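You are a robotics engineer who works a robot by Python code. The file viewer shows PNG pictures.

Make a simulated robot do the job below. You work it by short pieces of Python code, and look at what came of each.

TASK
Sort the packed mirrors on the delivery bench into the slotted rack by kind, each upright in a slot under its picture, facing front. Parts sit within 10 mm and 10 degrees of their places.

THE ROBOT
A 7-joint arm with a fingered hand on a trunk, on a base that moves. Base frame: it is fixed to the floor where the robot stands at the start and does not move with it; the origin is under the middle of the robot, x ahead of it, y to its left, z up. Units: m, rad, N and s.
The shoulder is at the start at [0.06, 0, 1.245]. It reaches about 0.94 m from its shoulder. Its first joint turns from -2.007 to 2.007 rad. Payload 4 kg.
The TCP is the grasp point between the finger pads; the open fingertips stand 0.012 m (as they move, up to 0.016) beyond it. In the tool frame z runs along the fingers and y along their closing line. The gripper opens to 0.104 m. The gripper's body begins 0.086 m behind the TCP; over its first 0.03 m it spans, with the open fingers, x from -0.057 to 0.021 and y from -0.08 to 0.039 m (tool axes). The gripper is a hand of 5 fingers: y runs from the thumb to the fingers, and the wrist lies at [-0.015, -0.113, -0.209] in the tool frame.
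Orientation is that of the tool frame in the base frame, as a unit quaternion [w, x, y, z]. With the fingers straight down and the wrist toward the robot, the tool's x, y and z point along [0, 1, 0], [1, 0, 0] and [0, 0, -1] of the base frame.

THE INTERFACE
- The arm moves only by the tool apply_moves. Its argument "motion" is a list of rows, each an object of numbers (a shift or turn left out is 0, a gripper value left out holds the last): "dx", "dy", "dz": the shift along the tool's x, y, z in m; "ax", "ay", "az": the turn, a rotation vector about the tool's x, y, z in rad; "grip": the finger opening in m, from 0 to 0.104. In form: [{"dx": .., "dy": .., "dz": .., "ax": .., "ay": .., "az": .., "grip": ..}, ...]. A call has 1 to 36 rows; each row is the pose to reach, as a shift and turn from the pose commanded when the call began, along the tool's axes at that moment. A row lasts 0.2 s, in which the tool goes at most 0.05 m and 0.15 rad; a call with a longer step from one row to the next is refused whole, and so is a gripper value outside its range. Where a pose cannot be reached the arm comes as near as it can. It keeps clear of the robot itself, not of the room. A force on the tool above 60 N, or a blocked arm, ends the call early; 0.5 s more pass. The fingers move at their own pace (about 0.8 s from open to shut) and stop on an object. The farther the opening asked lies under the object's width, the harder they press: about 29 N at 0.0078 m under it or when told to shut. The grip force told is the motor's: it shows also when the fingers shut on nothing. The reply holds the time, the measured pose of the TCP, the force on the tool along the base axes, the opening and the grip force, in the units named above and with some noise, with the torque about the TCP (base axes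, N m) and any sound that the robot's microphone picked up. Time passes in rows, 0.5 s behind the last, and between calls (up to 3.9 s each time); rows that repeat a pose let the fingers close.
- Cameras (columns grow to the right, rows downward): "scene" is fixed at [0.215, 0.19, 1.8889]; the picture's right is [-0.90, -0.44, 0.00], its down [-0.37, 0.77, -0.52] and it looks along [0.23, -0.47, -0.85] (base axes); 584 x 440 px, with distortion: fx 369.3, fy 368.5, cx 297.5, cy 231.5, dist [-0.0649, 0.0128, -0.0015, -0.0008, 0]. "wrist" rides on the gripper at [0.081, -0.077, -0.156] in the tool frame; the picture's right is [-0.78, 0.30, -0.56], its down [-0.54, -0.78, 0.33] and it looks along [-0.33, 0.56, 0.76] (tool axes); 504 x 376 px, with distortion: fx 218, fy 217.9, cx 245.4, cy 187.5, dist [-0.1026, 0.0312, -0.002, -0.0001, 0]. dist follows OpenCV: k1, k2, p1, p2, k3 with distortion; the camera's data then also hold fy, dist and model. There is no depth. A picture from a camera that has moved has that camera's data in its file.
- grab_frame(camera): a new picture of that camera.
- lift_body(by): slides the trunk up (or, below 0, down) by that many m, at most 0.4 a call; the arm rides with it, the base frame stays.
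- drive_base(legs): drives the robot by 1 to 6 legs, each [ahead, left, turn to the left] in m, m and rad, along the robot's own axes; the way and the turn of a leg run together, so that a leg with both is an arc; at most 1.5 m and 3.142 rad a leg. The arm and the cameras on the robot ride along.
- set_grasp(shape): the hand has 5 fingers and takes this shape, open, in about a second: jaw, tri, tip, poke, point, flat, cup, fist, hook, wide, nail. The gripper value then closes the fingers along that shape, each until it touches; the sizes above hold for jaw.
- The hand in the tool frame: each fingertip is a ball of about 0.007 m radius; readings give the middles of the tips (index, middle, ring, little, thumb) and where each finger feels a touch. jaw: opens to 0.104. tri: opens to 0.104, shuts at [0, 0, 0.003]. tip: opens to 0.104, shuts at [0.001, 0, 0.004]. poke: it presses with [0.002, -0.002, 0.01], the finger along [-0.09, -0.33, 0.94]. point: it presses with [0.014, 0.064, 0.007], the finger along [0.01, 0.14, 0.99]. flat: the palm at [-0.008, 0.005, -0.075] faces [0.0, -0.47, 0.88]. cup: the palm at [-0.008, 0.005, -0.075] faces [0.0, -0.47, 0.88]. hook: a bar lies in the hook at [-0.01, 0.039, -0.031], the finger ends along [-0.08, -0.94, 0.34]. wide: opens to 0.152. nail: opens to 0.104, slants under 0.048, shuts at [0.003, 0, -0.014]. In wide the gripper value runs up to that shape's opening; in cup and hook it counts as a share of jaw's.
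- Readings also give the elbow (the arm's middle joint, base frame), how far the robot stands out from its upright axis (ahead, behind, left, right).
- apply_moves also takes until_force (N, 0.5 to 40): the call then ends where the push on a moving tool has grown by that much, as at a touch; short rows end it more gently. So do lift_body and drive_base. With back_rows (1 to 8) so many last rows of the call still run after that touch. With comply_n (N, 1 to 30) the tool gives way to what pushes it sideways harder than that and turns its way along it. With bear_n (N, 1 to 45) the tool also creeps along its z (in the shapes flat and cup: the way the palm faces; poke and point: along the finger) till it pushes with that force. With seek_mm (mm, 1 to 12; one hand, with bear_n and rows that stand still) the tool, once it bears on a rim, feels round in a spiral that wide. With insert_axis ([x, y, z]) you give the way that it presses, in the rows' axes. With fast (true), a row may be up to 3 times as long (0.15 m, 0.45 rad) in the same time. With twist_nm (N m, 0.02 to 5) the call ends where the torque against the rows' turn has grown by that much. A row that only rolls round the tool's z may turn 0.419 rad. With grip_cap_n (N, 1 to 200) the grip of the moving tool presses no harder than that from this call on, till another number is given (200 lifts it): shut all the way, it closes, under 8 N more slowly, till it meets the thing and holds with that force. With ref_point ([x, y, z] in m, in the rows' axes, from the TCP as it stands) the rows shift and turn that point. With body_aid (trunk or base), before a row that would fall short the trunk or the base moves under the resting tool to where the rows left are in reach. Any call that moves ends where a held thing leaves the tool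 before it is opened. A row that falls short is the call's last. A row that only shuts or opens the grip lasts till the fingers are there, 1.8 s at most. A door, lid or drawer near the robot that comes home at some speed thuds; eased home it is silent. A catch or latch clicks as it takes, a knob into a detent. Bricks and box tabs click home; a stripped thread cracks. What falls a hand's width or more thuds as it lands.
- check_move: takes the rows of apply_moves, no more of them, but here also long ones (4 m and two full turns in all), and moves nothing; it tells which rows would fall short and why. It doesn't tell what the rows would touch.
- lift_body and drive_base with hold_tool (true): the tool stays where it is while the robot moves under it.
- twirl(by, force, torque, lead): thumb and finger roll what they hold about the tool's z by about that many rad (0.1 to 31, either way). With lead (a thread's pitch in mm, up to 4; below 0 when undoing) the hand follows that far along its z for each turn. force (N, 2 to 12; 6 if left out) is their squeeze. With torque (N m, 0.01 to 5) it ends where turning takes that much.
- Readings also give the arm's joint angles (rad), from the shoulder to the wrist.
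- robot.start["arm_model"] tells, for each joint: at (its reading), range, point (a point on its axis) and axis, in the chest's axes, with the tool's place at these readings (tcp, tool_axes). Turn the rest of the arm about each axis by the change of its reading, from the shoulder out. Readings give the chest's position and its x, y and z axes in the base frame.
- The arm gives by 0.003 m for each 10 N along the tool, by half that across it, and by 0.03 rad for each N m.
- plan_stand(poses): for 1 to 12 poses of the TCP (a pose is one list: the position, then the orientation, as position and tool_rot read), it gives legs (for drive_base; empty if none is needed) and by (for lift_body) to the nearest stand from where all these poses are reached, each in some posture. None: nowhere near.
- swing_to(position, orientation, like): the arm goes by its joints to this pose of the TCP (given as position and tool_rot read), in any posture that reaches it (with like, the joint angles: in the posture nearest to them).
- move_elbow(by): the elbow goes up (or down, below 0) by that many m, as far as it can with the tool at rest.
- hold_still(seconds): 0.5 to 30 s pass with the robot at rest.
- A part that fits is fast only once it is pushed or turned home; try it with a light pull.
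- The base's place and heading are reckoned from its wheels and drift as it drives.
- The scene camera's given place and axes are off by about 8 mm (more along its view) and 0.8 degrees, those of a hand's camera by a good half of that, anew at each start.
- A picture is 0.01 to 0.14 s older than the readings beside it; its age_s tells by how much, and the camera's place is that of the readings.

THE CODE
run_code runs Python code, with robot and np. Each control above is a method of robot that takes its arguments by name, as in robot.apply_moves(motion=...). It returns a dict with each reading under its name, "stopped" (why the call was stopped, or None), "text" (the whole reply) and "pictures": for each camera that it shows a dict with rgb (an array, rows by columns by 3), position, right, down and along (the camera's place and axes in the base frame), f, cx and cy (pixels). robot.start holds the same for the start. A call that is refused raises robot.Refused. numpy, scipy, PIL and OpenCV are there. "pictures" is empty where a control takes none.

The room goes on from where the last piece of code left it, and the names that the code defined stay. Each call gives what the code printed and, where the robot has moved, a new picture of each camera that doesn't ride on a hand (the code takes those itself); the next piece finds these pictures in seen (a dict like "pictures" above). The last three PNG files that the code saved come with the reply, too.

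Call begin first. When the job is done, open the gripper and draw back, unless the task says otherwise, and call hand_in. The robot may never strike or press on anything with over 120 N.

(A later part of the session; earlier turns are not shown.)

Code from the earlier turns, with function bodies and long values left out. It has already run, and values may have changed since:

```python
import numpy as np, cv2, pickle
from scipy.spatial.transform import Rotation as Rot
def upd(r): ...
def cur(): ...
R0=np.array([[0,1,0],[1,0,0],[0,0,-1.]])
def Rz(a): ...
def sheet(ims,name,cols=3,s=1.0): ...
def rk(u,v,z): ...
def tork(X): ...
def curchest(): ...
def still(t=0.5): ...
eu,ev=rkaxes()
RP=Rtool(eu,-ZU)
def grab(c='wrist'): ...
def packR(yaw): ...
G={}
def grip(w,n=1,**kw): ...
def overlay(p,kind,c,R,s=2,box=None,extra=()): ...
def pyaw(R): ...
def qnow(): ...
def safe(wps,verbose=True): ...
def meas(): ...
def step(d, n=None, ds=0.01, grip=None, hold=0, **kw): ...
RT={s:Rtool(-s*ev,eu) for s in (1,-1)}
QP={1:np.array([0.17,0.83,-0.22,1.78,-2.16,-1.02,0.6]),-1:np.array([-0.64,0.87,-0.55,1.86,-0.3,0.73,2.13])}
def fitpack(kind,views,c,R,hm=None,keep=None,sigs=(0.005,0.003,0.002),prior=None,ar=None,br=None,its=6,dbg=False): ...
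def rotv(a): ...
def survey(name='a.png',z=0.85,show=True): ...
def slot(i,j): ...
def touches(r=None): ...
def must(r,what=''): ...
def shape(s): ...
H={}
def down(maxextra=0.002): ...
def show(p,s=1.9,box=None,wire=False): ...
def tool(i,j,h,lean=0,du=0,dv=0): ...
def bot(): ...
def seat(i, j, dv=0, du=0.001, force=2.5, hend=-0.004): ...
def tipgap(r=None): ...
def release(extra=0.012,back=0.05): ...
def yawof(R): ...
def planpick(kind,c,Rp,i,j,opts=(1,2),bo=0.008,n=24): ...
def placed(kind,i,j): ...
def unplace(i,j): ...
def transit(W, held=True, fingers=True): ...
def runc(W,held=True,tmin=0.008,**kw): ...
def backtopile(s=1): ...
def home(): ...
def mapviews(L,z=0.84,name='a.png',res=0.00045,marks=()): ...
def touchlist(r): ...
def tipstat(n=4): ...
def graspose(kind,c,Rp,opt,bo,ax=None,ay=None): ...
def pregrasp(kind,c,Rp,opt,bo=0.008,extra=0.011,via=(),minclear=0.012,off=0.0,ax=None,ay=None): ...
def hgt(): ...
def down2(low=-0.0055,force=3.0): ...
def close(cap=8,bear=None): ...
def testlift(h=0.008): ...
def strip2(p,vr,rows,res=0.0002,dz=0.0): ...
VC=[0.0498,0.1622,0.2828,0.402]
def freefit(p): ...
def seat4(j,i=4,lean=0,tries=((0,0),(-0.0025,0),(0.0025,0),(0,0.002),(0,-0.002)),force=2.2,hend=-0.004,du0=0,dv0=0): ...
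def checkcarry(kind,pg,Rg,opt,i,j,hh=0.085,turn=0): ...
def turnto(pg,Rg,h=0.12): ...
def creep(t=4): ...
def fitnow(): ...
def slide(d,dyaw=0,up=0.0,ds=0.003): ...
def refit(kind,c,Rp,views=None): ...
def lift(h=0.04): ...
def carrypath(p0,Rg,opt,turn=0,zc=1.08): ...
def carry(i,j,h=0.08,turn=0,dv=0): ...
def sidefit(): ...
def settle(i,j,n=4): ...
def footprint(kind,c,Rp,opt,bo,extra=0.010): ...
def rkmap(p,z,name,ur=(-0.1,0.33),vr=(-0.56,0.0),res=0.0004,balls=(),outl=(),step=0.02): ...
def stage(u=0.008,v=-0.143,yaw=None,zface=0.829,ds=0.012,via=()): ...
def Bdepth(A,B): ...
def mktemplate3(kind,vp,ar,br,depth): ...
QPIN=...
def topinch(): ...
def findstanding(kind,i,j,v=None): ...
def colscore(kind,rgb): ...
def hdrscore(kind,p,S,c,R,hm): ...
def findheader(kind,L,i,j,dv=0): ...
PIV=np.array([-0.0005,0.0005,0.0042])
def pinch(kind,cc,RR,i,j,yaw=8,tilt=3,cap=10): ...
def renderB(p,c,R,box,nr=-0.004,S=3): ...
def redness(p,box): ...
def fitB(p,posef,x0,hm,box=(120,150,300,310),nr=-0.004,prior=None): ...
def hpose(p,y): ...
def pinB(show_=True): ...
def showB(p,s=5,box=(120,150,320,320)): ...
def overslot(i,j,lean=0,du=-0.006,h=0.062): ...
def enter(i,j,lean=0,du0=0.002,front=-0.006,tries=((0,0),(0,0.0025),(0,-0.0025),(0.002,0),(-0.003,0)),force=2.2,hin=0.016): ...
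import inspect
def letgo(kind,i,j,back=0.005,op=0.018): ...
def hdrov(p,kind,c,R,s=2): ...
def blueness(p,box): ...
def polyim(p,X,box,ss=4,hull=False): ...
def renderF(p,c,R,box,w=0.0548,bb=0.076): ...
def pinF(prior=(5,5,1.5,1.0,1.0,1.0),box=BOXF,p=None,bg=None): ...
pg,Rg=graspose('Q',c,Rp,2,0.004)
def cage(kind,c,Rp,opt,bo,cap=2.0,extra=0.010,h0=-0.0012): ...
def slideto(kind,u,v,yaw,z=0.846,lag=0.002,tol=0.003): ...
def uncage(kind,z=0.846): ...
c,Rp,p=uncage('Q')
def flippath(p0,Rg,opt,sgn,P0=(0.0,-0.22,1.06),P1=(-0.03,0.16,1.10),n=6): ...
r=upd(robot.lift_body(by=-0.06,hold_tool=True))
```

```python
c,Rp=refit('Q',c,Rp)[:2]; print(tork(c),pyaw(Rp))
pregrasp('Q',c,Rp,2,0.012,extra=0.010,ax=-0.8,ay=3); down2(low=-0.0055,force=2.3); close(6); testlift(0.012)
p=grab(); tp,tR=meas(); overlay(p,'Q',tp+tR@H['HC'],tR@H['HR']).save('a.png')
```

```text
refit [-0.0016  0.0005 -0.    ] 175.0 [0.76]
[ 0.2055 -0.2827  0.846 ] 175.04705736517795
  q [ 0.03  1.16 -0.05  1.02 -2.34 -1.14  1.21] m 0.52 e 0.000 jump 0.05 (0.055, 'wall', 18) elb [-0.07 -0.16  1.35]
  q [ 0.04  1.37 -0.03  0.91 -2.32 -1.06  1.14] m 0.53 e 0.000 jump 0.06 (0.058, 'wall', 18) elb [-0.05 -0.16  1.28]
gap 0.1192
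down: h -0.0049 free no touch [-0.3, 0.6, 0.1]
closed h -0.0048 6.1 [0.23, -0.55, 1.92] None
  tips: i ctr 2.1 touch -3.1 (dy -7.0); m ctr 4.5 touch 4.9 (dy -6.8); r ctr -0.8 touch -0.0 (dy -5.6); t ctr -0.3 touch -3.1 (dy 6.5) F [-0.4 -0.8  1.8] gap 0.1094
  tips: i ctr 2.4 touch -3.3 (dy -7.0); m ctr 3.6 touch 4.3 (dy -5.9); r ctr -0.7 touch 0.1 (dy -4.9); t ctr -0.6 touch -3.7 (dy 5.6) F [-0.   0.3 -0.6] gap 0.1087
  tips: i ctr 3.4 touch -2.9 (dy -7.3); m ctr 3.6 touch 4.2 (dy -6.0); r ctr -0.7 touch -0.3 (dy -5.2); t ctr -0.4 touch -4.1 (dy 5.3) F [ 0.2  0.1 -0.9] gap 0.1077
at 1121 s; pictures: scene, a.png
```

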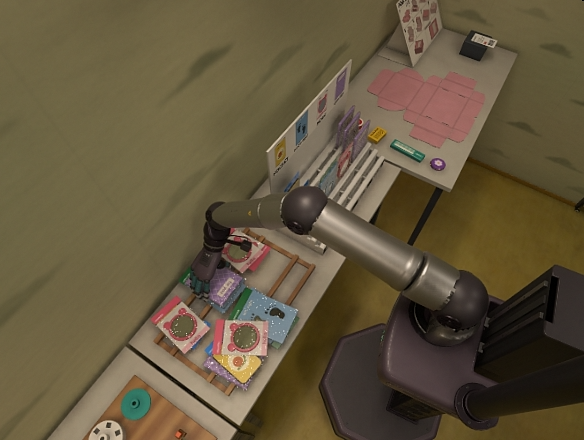

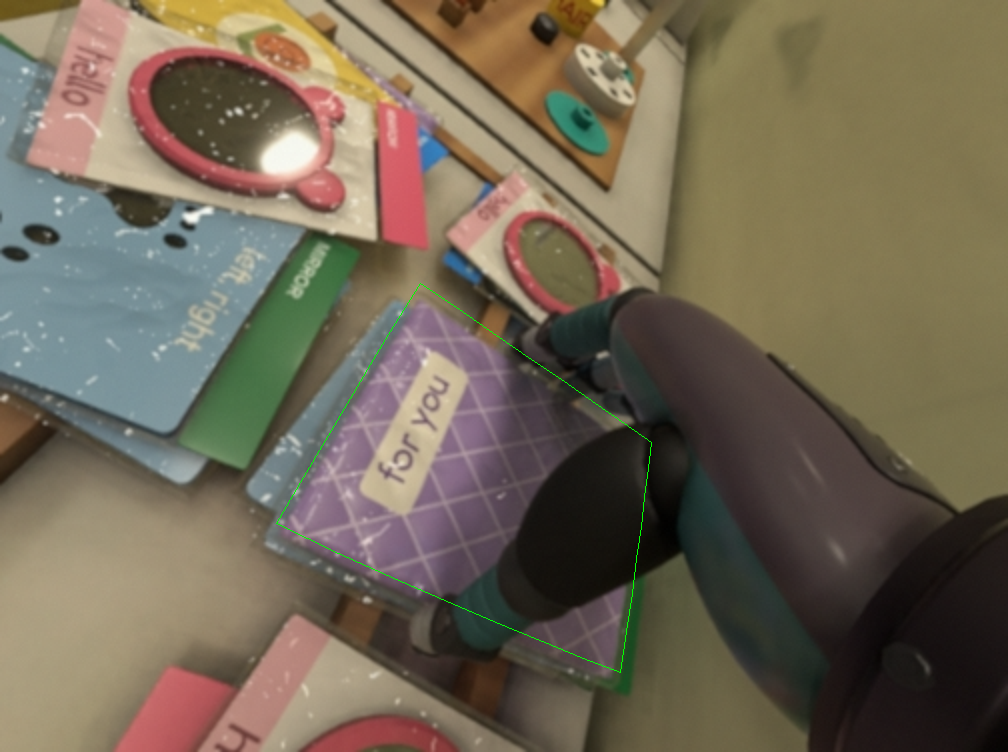

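```python
H['HC0']=H['HC'].copy(); H['HR0']=H['HR'].copy(); p=sidefit(); tipstat(4); still(2.0); tipstat(4); p=sidefit()
tp,tR=meas(); overlay(p,'Q',tp+tR@H['HC'],tR@H['HR']).save('a.png'); print(hgt())
```

```text
inhand [-0.0102  0.     -0.0057] -> [-0.0121 -0.0028 -0.0047] rot [ 1.4  0.1 -0.2] [0.78]
  tips: i ctr 3.4 touch -2.8 (dy -6.8); m ctr 3.6 touch 4.0 (dy -5.5); r ctr -0.7 touch 0.0 (dy -4.9); t ctr -0.4 touch -4.0 (dy 5.6) F [ 0.1  0.2 -1.2] gap 0.1077
  tips: i ctr 3.4 touch -3.0 (dy -7.2); m ctr 3.6 touch 3.9 (dy -5.2); r ctr -0.5 touch -0.2 (dy -4.9); t ctr -0.4 touch -4.0 (dy 5.6) F [-0.3  0.1 -1. ] gap 0.1077
inhand [-0.0102  0.     -0.0057] -> [-0.0122 -0.0028 -0.0047] rot [ 1.6  0.1 -0. ] [0.78]
0.006595943986326791
at 1125 s; pictures: scene, a.png
```

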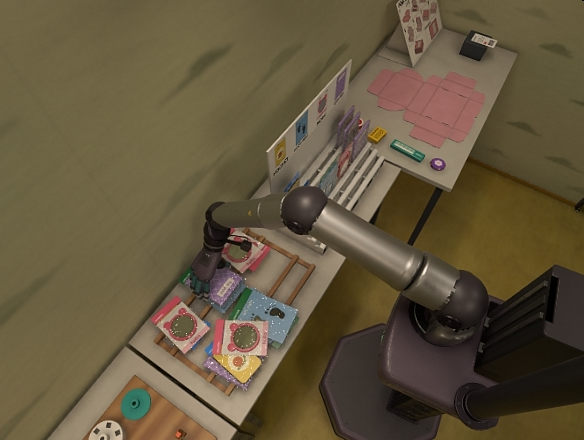

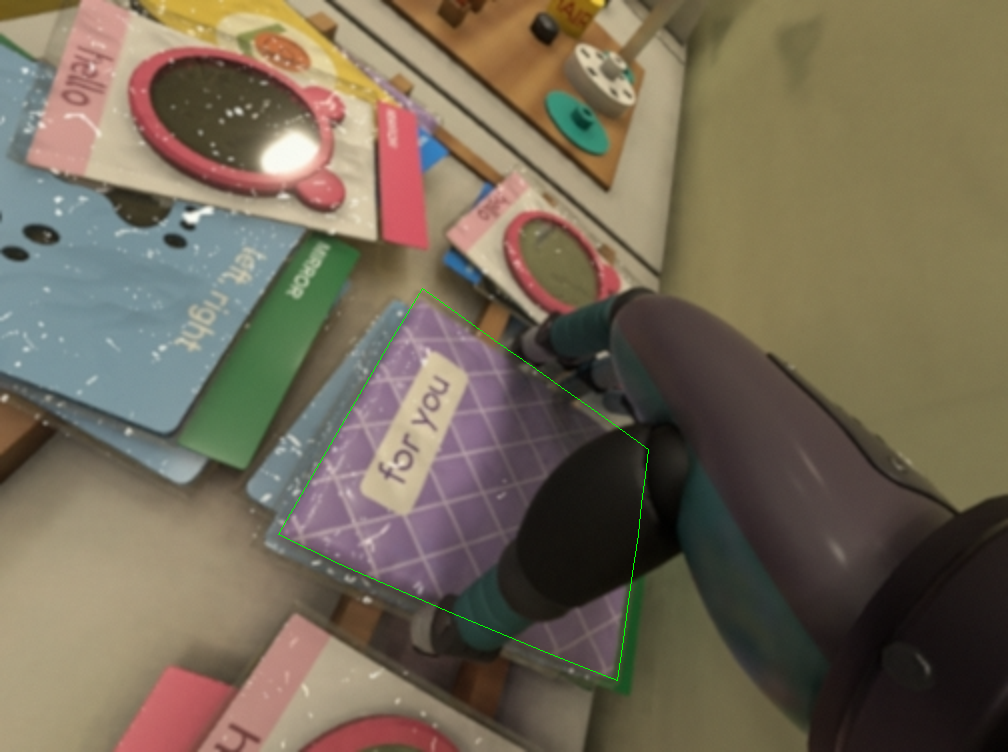

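```python
def carry2(i,j,sgn,h=0.08,dv=0):
    tp,tR=cur(); T=tool(i,j,h,0,-0.008,dv)
    W=flippath(tp,tR,H['opt'],sgn)
    if j!=1: W+=[(rk(-0.02,VC[j]+dv,max(1.06,T[0][2])),W[-1][1])]
    W+=[T]
    runc(W,ds=0.030,da=0.09); still(); p=sidefit(); tipstat(2); return p
lift(); p=carry2(1,3,-1); tp,tR=meas(); overlay(p,'Q',tp+tR@H['HC'],tR@H['HR']).save('a.png'); print(bot()-slot(1,3),qnow())
```

```text
inhand [-0.0122 -0.0028 -0.0047] -> [-0.0123 -0.0032 -0.0042] rot [ 0.6 -0.  -0.1] [0.77]
touch: [[0.0065, 0.0518, -0.0028], [-0.0097, 0.0504, 0.0034], [-0.0272, 0.0517, 0.0004], -, [-0.0006, -0.0581, -0.0033]] [-0.5, -0.1, -0.9]
inhand [-0.0122 -0.0028 -0.0047] -> [-0.0131 -0.0026 -0.0043] rot [-2.1 -0.3 -0. ] [0.74]
  tips: i ctr 2.6 touch -2.4 (dy -5.9); m ctr 4.1 touch 3.9 (dy -4.6); r ctr -0.1 touch 0.3 (dy -4.7); t ctr -0.4 touch -1.6 (dy 5.7) F [-0.6  0.1 -1.2] gap 0.1070
[-0.0111  0.0004  0.0797] [ 1.375  1.325  0.208  1.435 -0.607 -1.152  1.625]
at 1141 s; pictures: scene, a.png
```

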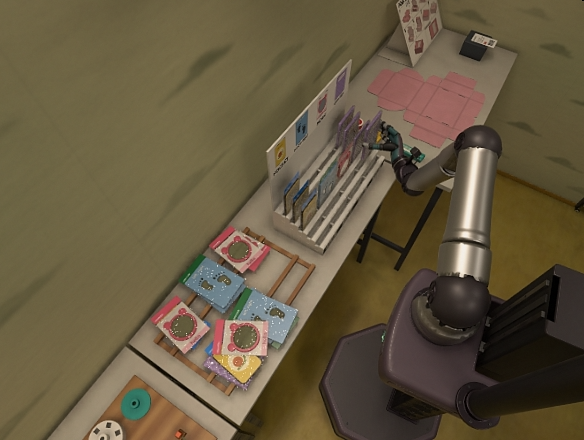

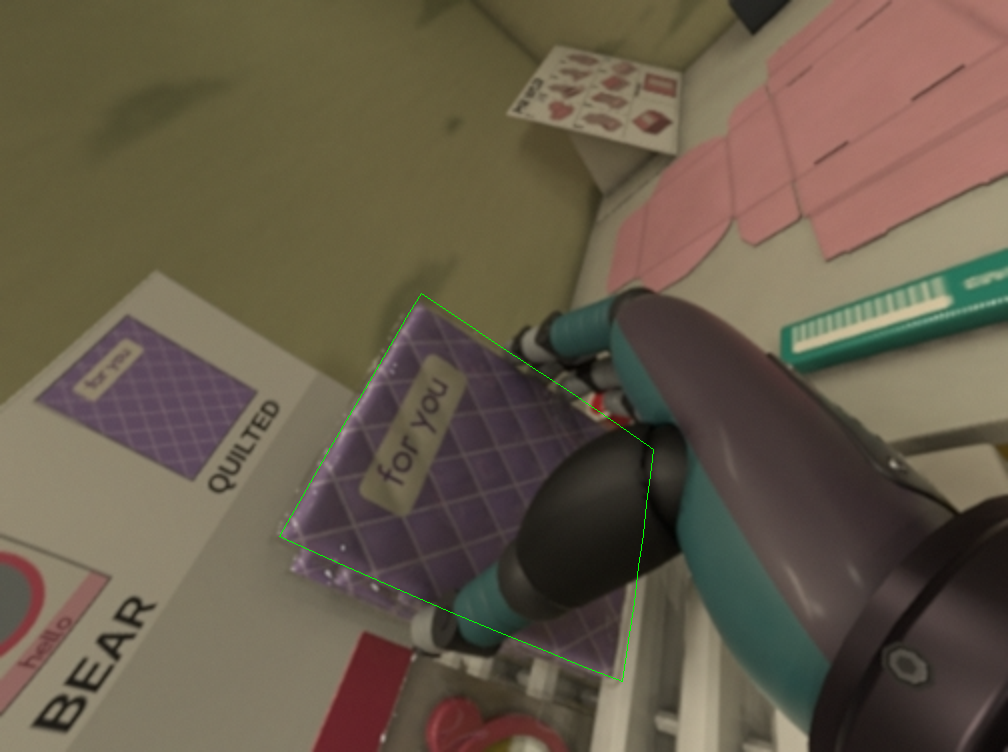

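```python
h=seat(1,3); print(h); p=grab(); tp,tR=meas(); overlay(p,'Q',tp+tR@H['HC'],tR@H['HR']).save('a.png')
```

```text
at mouth [ 0.0001 -0.003   0.0394]
seat [-0.0005 -0.0016  0.0019] stopped [-0.34, -0.14, 0.49] touch: [[0.0065, 0.0516, -0.0011], [-0.01, 0.0519, 0.0039], [-0.0267, 0.0512, -0.0001], -, [-0.0005, -0.0584, -0.0029]]
0.0019269267968814452
at 1154 s; pictures: scene, a.png
```

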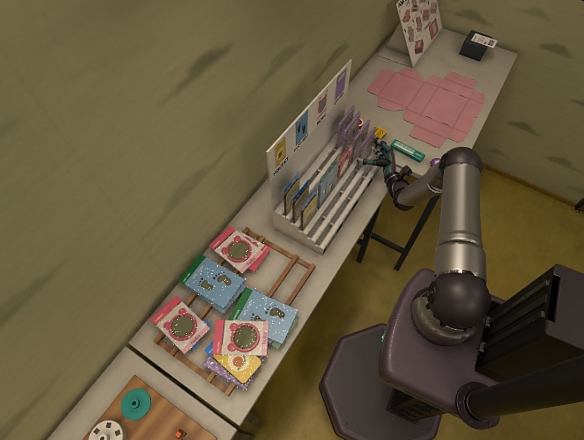

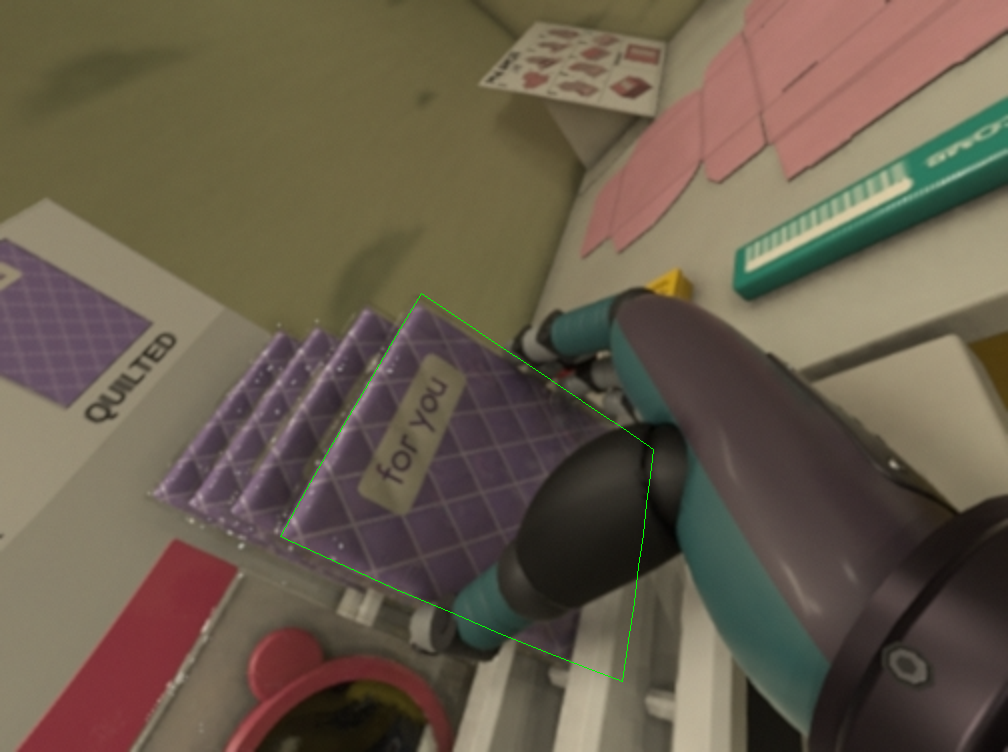

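```python
r=step(eu*0.003,ds=0.001,until_force=1.5); print(r['stopped'],r['contact_force'])
release(); placed('Q',1,3)
def home2(opt=2,sgn=-1,yaw=80):
    W=flippath(rk(0,-0.22,1.0),Rz(yaw)@R0,opt,sgn)[1:][::-1]
    runc(W,held=False); print('home q',qnow())
home2()
V=survey()
r=fitpack('B',V,*G['B1']); print('B1',tork(r[0]),pyaw(r[1]),r[2]); G['B1']=(np.r_[r[0][:2],0.846],packR(pyaw(r[1])))
r=fitpack('Y',V,rk(0.01,-0.43,0.8375),packR(-12),ar=(-0.043,0.01),br=(-0.065,0.03),prior=[.004,.004,.0005,.002,.002,.05]); print('Y4',tork(r[0]),pyaw(r[1]),r[2]); G['Y4']=r[:2]
r=fitpack('F',V,*G['F2a'],ar=(-0.02,0.054),prior=[.004,.004,.0005,.002,.002,.05]); print('F2a',tork(r[0]),pyaw(r[1]),r[2]); G['F2a']=r[:2]
rkmap(V[2],0.84,'a.png',ur=(-0.1,0.16),vr=(-0.54,-0.18),res=0.0003,balls=footprint('B',*G['B1'],1,0.0),outl=[('B',*G['B1']),('Y',*G['Y4']),('F',*G['F2a'])])
```

```text
None [-1.2, 0.6, 0.7]
open 0.1216 no touch
home q [ 0.105  0.457 -0.099  1.934 -2.274 -0.977  0.958]
q [-0.731  1.007 -0.684  1.141 -2.506 -1.124  1.883]
B1 [ 0.0223 -0.3702  0.8455] 24.83510438613981 [0.71 0.67 0.7 ]
Y4 [ 0.0075 -0.4308  0.8368] -12.376960899413428 [0.66 0.63 0.65]
F2a [ 0.0061 -0.282   0.8362] 1.208266691349437 [0.8  0.7  0.75]
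at 1175 s; pictures: scene, a.png
```

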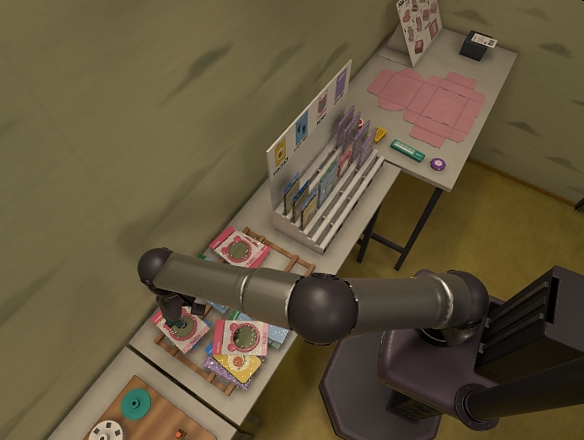

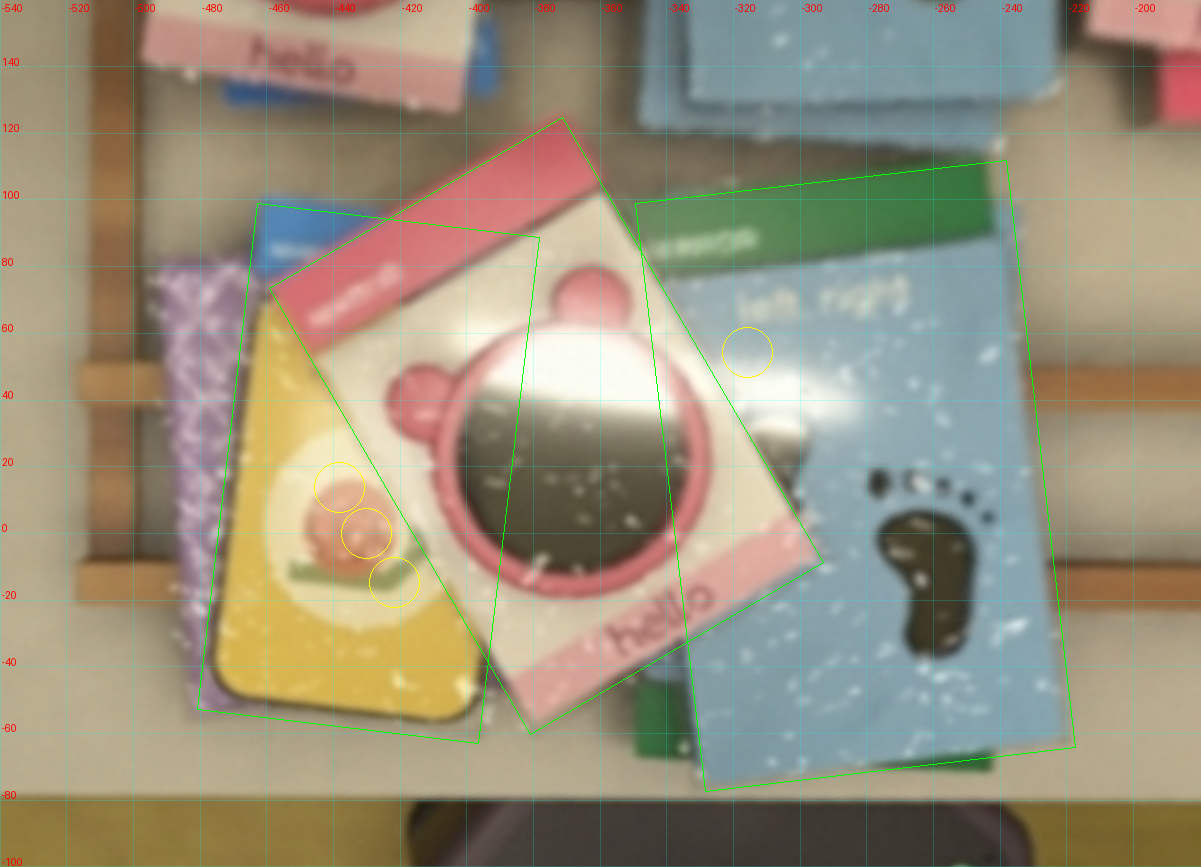

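```python
c,Rp=G['B1']; pg,Rg=graspose('B',c,Rp,1,0.0); turnto(pg,Rg)
c,Rp=refit('B',c,Rp)[:2]; print(tork(c),pyaw(Rp))
cage('B',c,Rp,1,0.0,h0=-0.0005)
p=grab(); overlay(p,'B',H['c'],H['Rp']).save('a.png')
```

```text
q [-0.37   0.909 -0.284  1.506 -2.222 -1.225  0.775]
refit [-0.0005 -0.0008  0.    ] 24.5 [0.68]
[ 0.0219 -0.3693  0.846 ] 24.517405746696674
  q [-0.37  0.95 -0.28  1.5  -2.21 -1.18  0.76] m 0.65 e 0.000 jump 0.05 (0.178, 'wall', 18) elb [-0.13 -0.27  1.41]
  q [-0.34  1.18 -0.23  1.41 -2.14 -1.07  0.65] m 0.67 e 0.000 jump 0.06 (0.103, 'table', 2) elb [-0.09 -0.28  1.34]
gap 0.1138
down: h -0.0000 touched touch: [-, [-0.0157, 0.0657, 0.0097], -, -, -] [1.0, 0.9, 1.8]
caged h 0.0012 2.3 [-0.59, 1.35, 5.43]
  tips: i ctr 4.4 touch 3.1 (dy -6.1); m ctr 3.2 touch 10.9 (dy 3.1); r ctr 0.1 touch 0.9 (dy -5.5); t ctr 0.2 touch 0.9 (dy 5.6) F [-0.4  0.7  5.6] gap 0.1009
at 1189 s; pictures: scene, a.png
```

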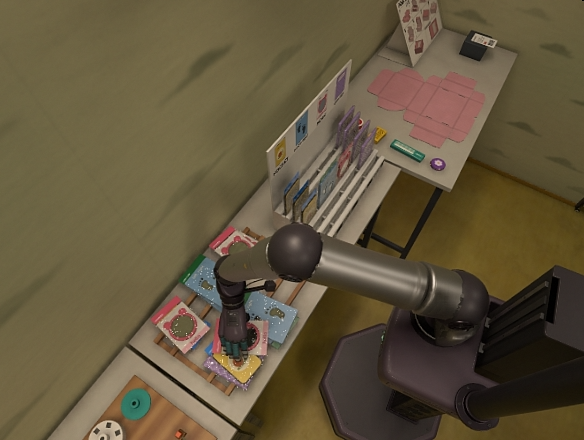

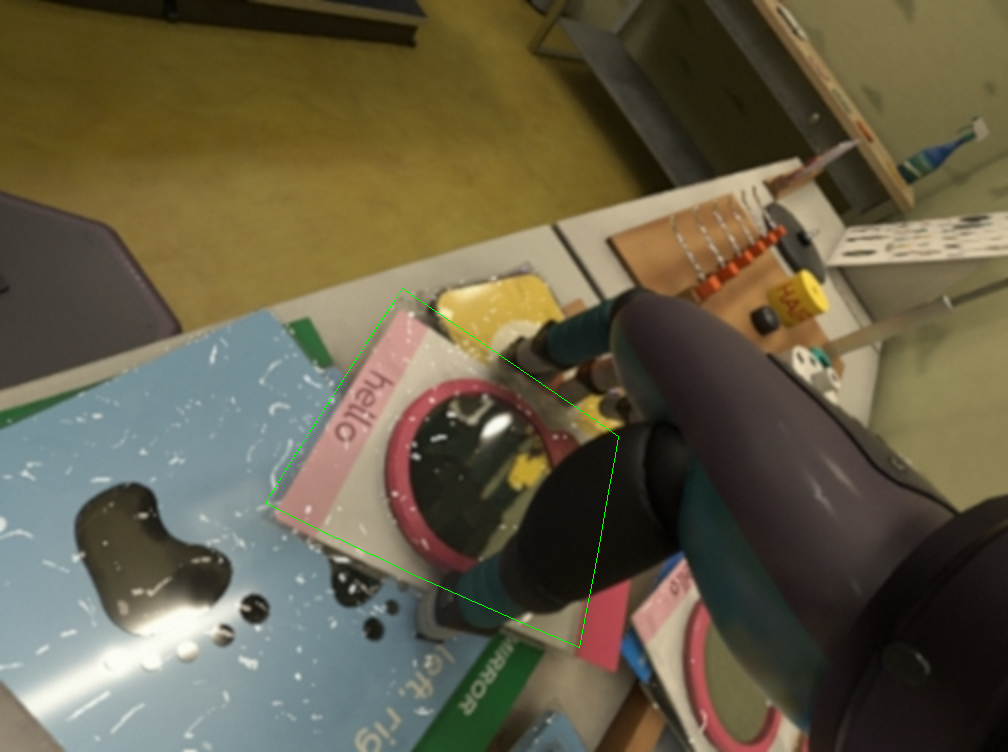

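```python
def unload(Fmax=1.2,n=5):
    for k in range(n):
        r=still(0.5); F=r['mean force'][2]; print('h',round(hgt(),4),r['mean force'])
        if F<Fmax: break
        step([0,0,float(np.clip((F-0.5)*0.0003,0.0005,0.0012))])
    tipstat(2)
unload(n=3)
```

```text
h 0.0012 [-1.13, 1.01, 5.05]
h 0.0014 [-0.37, 0.45, 2.58]
h 0.0013 [-0.4, 0.04, 2.87]
  tips: i ctr 4.4 touch 3.2 (dy -6.7); m ctr 3.1 touch 11.0 (dy 2.6); r ctr 0.1 touch 2.3 (dy -6.2); t ctr 0.2 touch 1.1 (dy 5.2) F [-0.7  0.7  1.4] gap 0.1006
at 1192 s; pictures: scene
```

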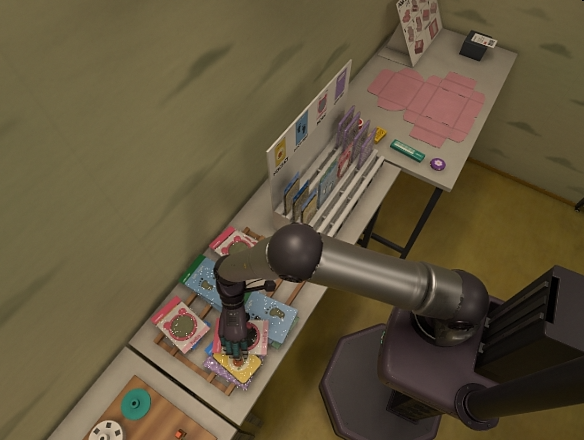

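```python
step([0,0,0.0005]); tipstat(2)
p=slideto('B',0.012,-0.431,-8)
overlay(p,'B',H['c'],H['Rp']).save('a.png')
```

```text
tips: i ctr 4.4 touch 2.8 (dy -6.6); m ctr 3.1 touch 10.8 (dy 1.8); r ctr 0.1 touch 2.1 (dy -5.9); t ctr 0.2 touch 1.2 (dy 5.4) F [-0.1  0.2  0.6] gap 0.1006
pack [ 0.0244 -0.367   0.8463] 24.5 [0.74] to go [-0.0061  0.0649  0.    ] -32.5
slide None [0.1, 0.4, 0.6]
  tips: i ctr 4.0 touch 3.3 (dy -6.0); m ctr 2.5 touch 3.3 (dy -6.4); r ctr 0.1 touch 1.9 (dy -5.5); t ctr 0.1 touch 2.4 (dy 6.5) F [0.  0.  2.4] gap 0.1001
pack [ 0.0138 -0.4224  0.8463] -3.5 [0.69] to go [-0.001   0.0087  0.    ] -4.5
slide None [0.0, -0.1, 1.3]
  tips: i ctr 4.0 touch 3.0 (dy -6.0); m ctr 2.5 touch 3.1 (dy -6.2); r ctr 0.1 touch 1.4 (dy -5.4); t ctr 1.8 touch 3.4 (dy 6.6) F [ 0.3 -0.2  1.4] gap 0.1007
pack [ 0.0108 -0.4315  0.8458] -7.9 [0.7] to go [ 0.0011 -0.0006  0.    ] -0.1
at 1200 s; pictures: scene, a.png
```

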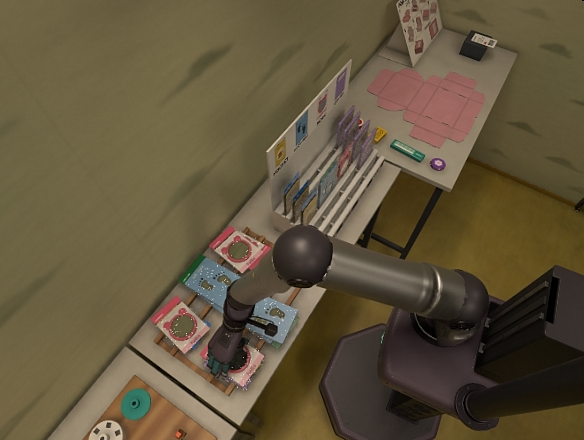

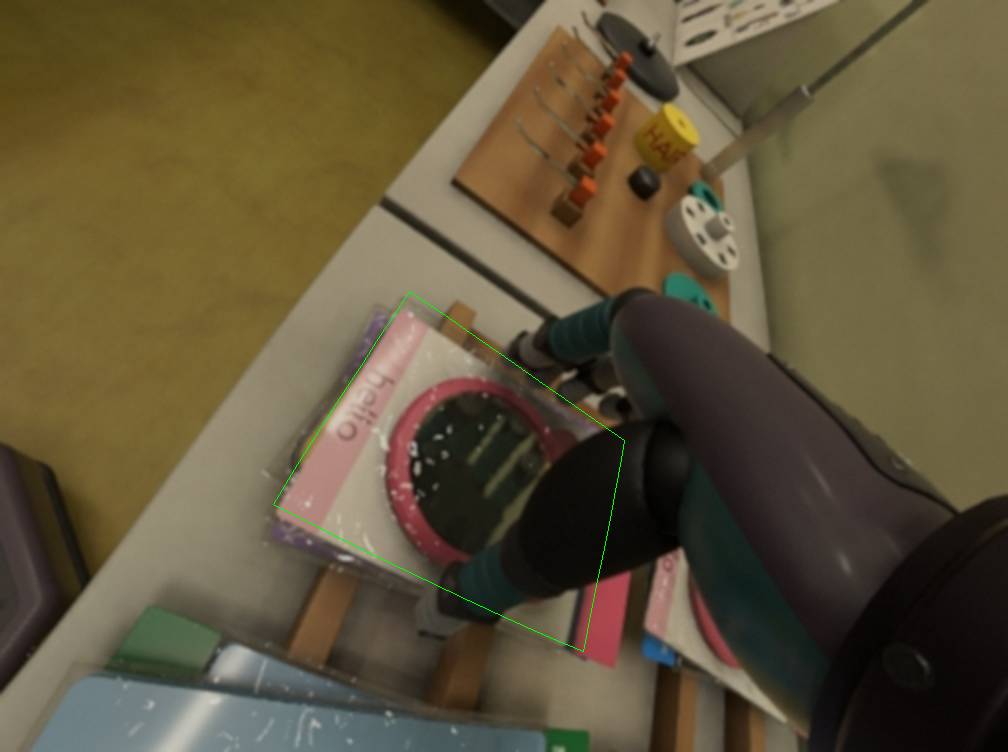

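```python
c,Rp,p=uncage('B')
def deepgrip(kind,c,Rp,opt,bo,low=-0.0055,cap=6,ax=-0.8,off=0.0):
    pregrasp(kind,c,Rp,opt,bo,extra=0.010,ax=ax,ay=3,off=off); down2(low=low,force=2.3)
    r=still(0.5)
    if r['mean force'][2]>1.0: print('touch on the way down',touches(r)); step([0,0,0.002])
    close(cap); testlift(0.012)
    p=grab(); tp,tR=meas(); overlay(p,kind,tp+tR@H['HC'],tR@H['HR']).save('a.png')
pg,Rg=graspose('B',c,Rp,1,0.0); checkcarry('B',pg,Rg,1,0,1,hh=0.066)
deepgrip('B',c,Rp,1,0.0,low=-0.005)
```

```text
lies at [ 0.0121 -0.4329  0.8463] -8.001363912375576 [0.7]
carry: every row is in reach margin 0.19 clear []
  q [-0.45  0.85 -0.21  1.71 -1.84 -0.8   0.99] m 0.94 e 0.000 jump 0.07 (0.145, 'table', 2) elb [-0.16 -0.28  1.44]
  q [-0.39  1.1  -0.13  1.62 -1.68 -0.72  0.77] m 0.95 e 0.000 jump 0.06 (0.103, 'table', 2) elb [-0.11 -0.29  1.37]
gap 0.113
down: h -0.0073 free no touch [0.8, 0.2, -0.4]
closed h -0.0055 6.3 [0.16, -0.51, 2.21] None
  tips: i ctr 2.9 touch -5.1 (dy -8.0); m ctr 4.1 touch 3.3 (dy -5.9); r ctr 0.4 touch -0.2 (dy -5.6); t ctr 1.7 touch -5.7 (dy 8.9) F [ 0.4 -0.7  2.3] gap 0.1039
  tips: i ctr 2.9 touch -4.0 (dy -7.6); m ctr 4.2 touch 4.0 (dy -5.7); r ctr 0.4 touch -0.3 (dy -5.9); t ctr 2.3 touch -5.3 (dy 7.7) F [ 0.2 -0.6 -0.6] gap 0.1024
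  tips: i ctr 2.7 touch -4.1 (dy -7.7); m ctr 4.7 touch 4.2 (dy -5.8); r ctr 0.1 touch 0.2 (dy -5.5); t ctr 2.3 touch -6.7 (dy 7.8) F [ 0.4  0.5 -0.3] gap 0.1024
at 1221 s; pictures: scene, a.png
```

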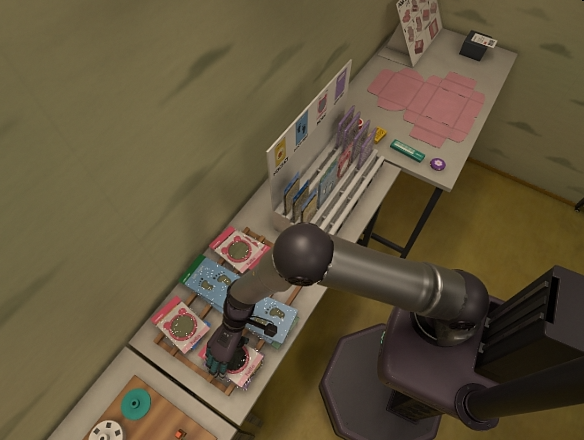

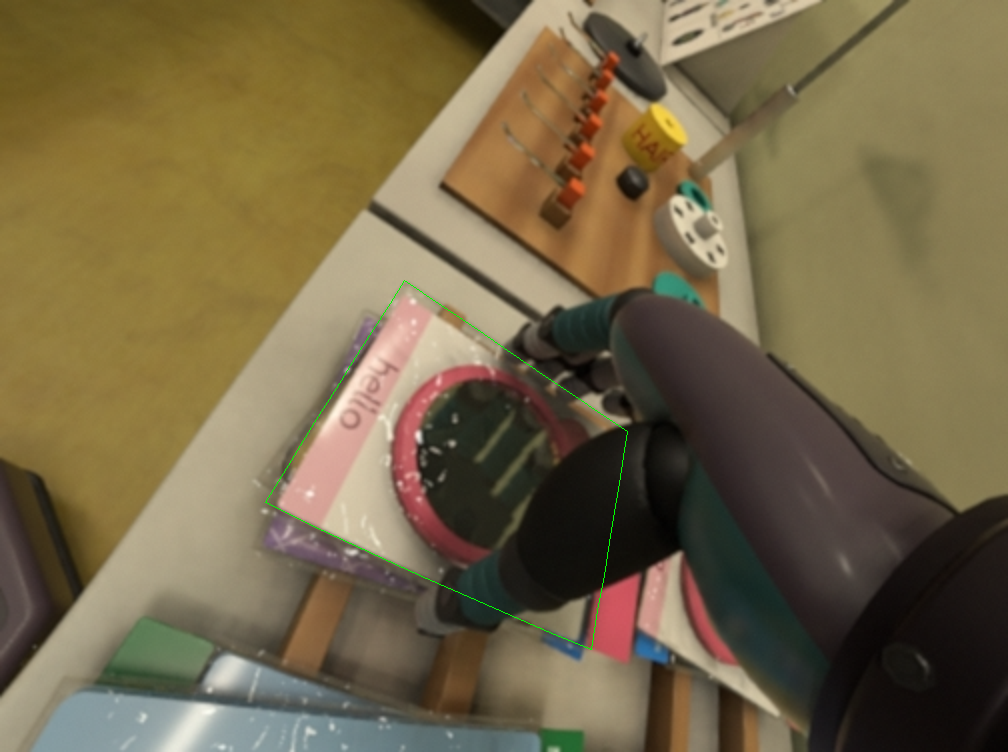

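```python
lift(); p=carry(0,1); tp,tR=meas(); overlay(p,'B',tp+tR@H['HC'],tR@H['HR']).save('a.png'); print(bot()-slot(0,1))
```

```text
inhand [ 0.0018  0.     -0.0054] -> [ 0.0013  0.0008 -0.007 ] rot [ 0.1  0.6 -0.6] [0.72]
touch: [[0.0063, 0.0512, -0.0032], [-0.0113, 0.0509, 0.0043], [-0.0276, 0.052, -0.0004], -, [0.0006, -0.0507, -0.0061]] [0.3, 0.3, -0.4]
inhand [ 0.0018  0.     -0.0054] -> [ 0.0027  0.0002 -0.0075] rot [ 1.5  0.  -0.1] [0.55]
  tips: i ctr 3.8 touch -2.9 (dy -6.9); m ctr 4.7 touch 3.8 (dy -6.3); r ctr 0.0 touch 1.0 (dy -4.6); t ctr 1.8 touch -4.9 (dy 8.8) F [ 0.1 -0.4 -1.2] gap 0.1027
[-0.0041  0.0029  0.0777]
at 1233 s; pictures: scene, a.png
```

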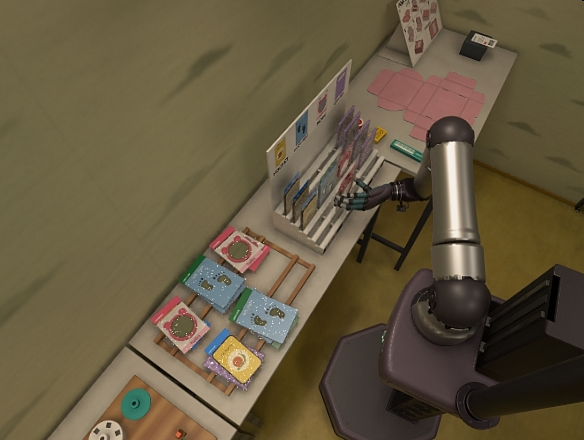

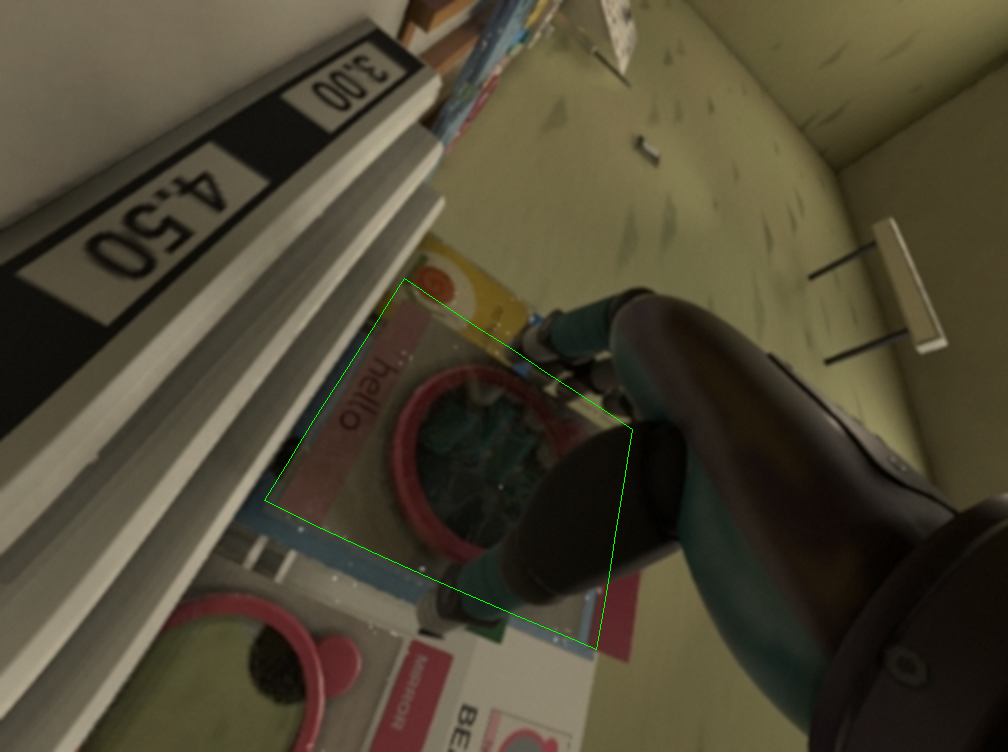

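```python
def totemp(kind):
    h=seat(0,1); 
    if h>0.006: raise RuntimeError('not seated')
    H['vtemp']=bot()[1]; release(back=0.04); placed(kind,0,1)
    topinch(); cc,RR,L=findstanding(kind,0,1,H['vtemp']); cc,RR=findheader(kind,L,0,1,H['vtemp']-VC[1])
    sheet([hdrov(p,kind,cc,RR) for p in L],'a.png',cols=2,s=0.9); return cc,RR
cc,RR=totemp('B')
```

```text
at mouth [0.0013 0.0007 0.039 ]
seat [-0.0012 -0.0001 -0.0018] stopped [-0.4, 0.06, 0.93] touch: [[0.0062, 0.0507, -0.0045], [-0.0106, 0.0513, 0.0039], [-0.027, 0.051, 0.0006], -, [-0.0007, -0.0513, -0.0059]]
open 0.114 no touch
standing: pivot [-0.0027  0.1593  0.9575] rot [ 2.8 -1.  -0.1] [0.52 0.48]
header: lean 0.9 dv 0.0001 dz 0.0041 score 0.45 pivot [-0.0021  0.1623  0.9616]
at 1263 s; pictures: scene, a.png
```

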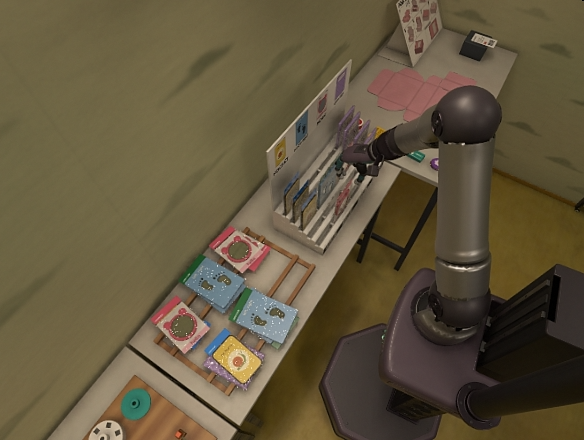

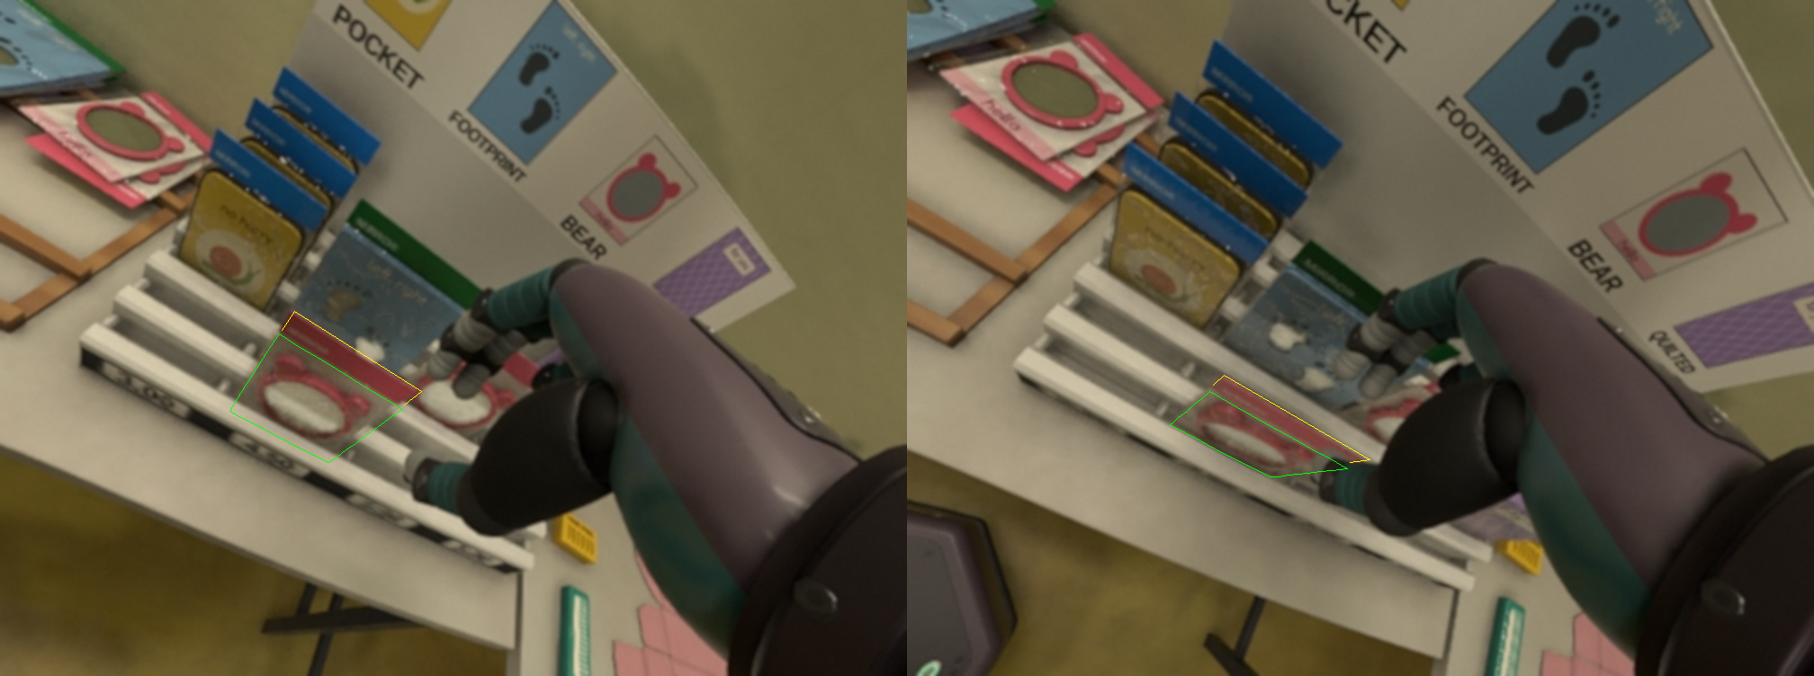

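```python
L=[grab()]; P0=cur(); runc([(P0[0]-eu*0.07+[0,0,0.03],rotv(15)@RP)],held=False); still(); L.append(grab())
cf,Rf=findheader('F',L,2,1); sheet([hdrov(p,'F',cf,Rf) for p in L],'a.png',cols=2,s=0.9)
runc([P0],held=False)
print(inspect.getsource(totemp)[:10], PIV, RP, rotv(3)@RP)
```

```text
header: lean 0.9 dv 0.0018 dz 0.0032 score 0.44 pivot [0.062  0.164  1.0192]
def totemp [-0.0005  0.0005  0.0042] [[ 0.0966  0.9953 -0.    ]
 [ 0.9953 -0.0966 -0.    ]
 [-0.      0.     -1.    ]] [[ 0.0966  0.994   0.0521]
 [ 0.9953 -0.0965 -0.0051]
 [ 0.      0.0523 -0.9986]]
at 1266 s; pictures: scene, a.png
```

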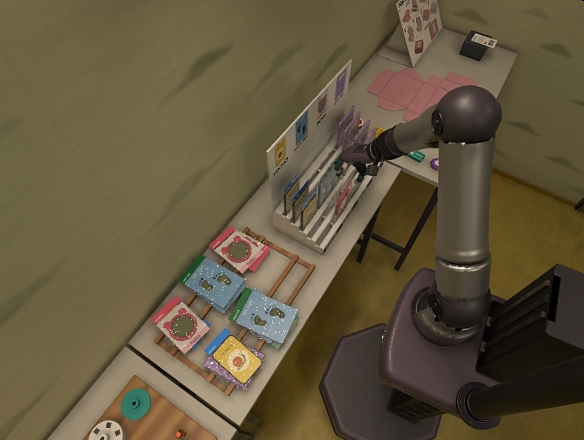

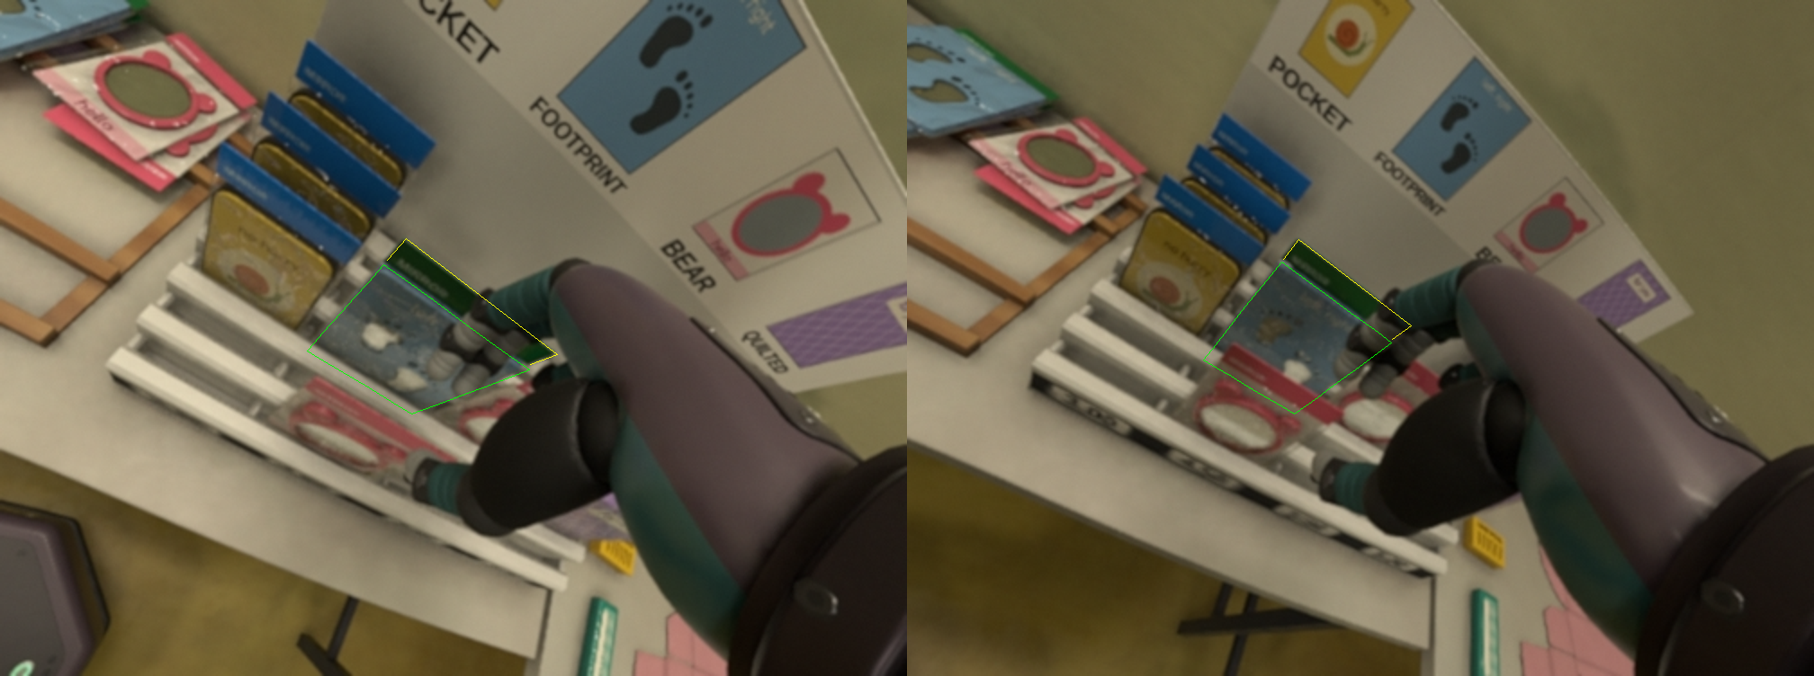

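```python
grip(0.020)
pinch('B',cc,RR,0,1); p=pinB(); r=showB(p)
if r is not None: r.save('a.png')
```

```text
pinched 0.0 10.0 [0.46, -0.1, 0.0] touch: [[0.0099, 0.0008, 0.0041], [-0.0082, -0.0005, 0.0018], -, -, [-0.0002, -0.0018, 0.0031]]
piv [0.0009 0.0005 0.004 ]
out [0.02, -0.12, -0.49] touch: [[0.0082, -0.0008, 0.0037], [-0.0084, 0.0003, 0.0033], -, -, [-0.0001, -0.0026, 0.0037]]
pinB [-2.3  8.7 -0.  -0.5 -1.4  0.4] 502 bottom [-0.0078  0.1632  0.8718]
at 1279 s; pictures: scene, a.png
```

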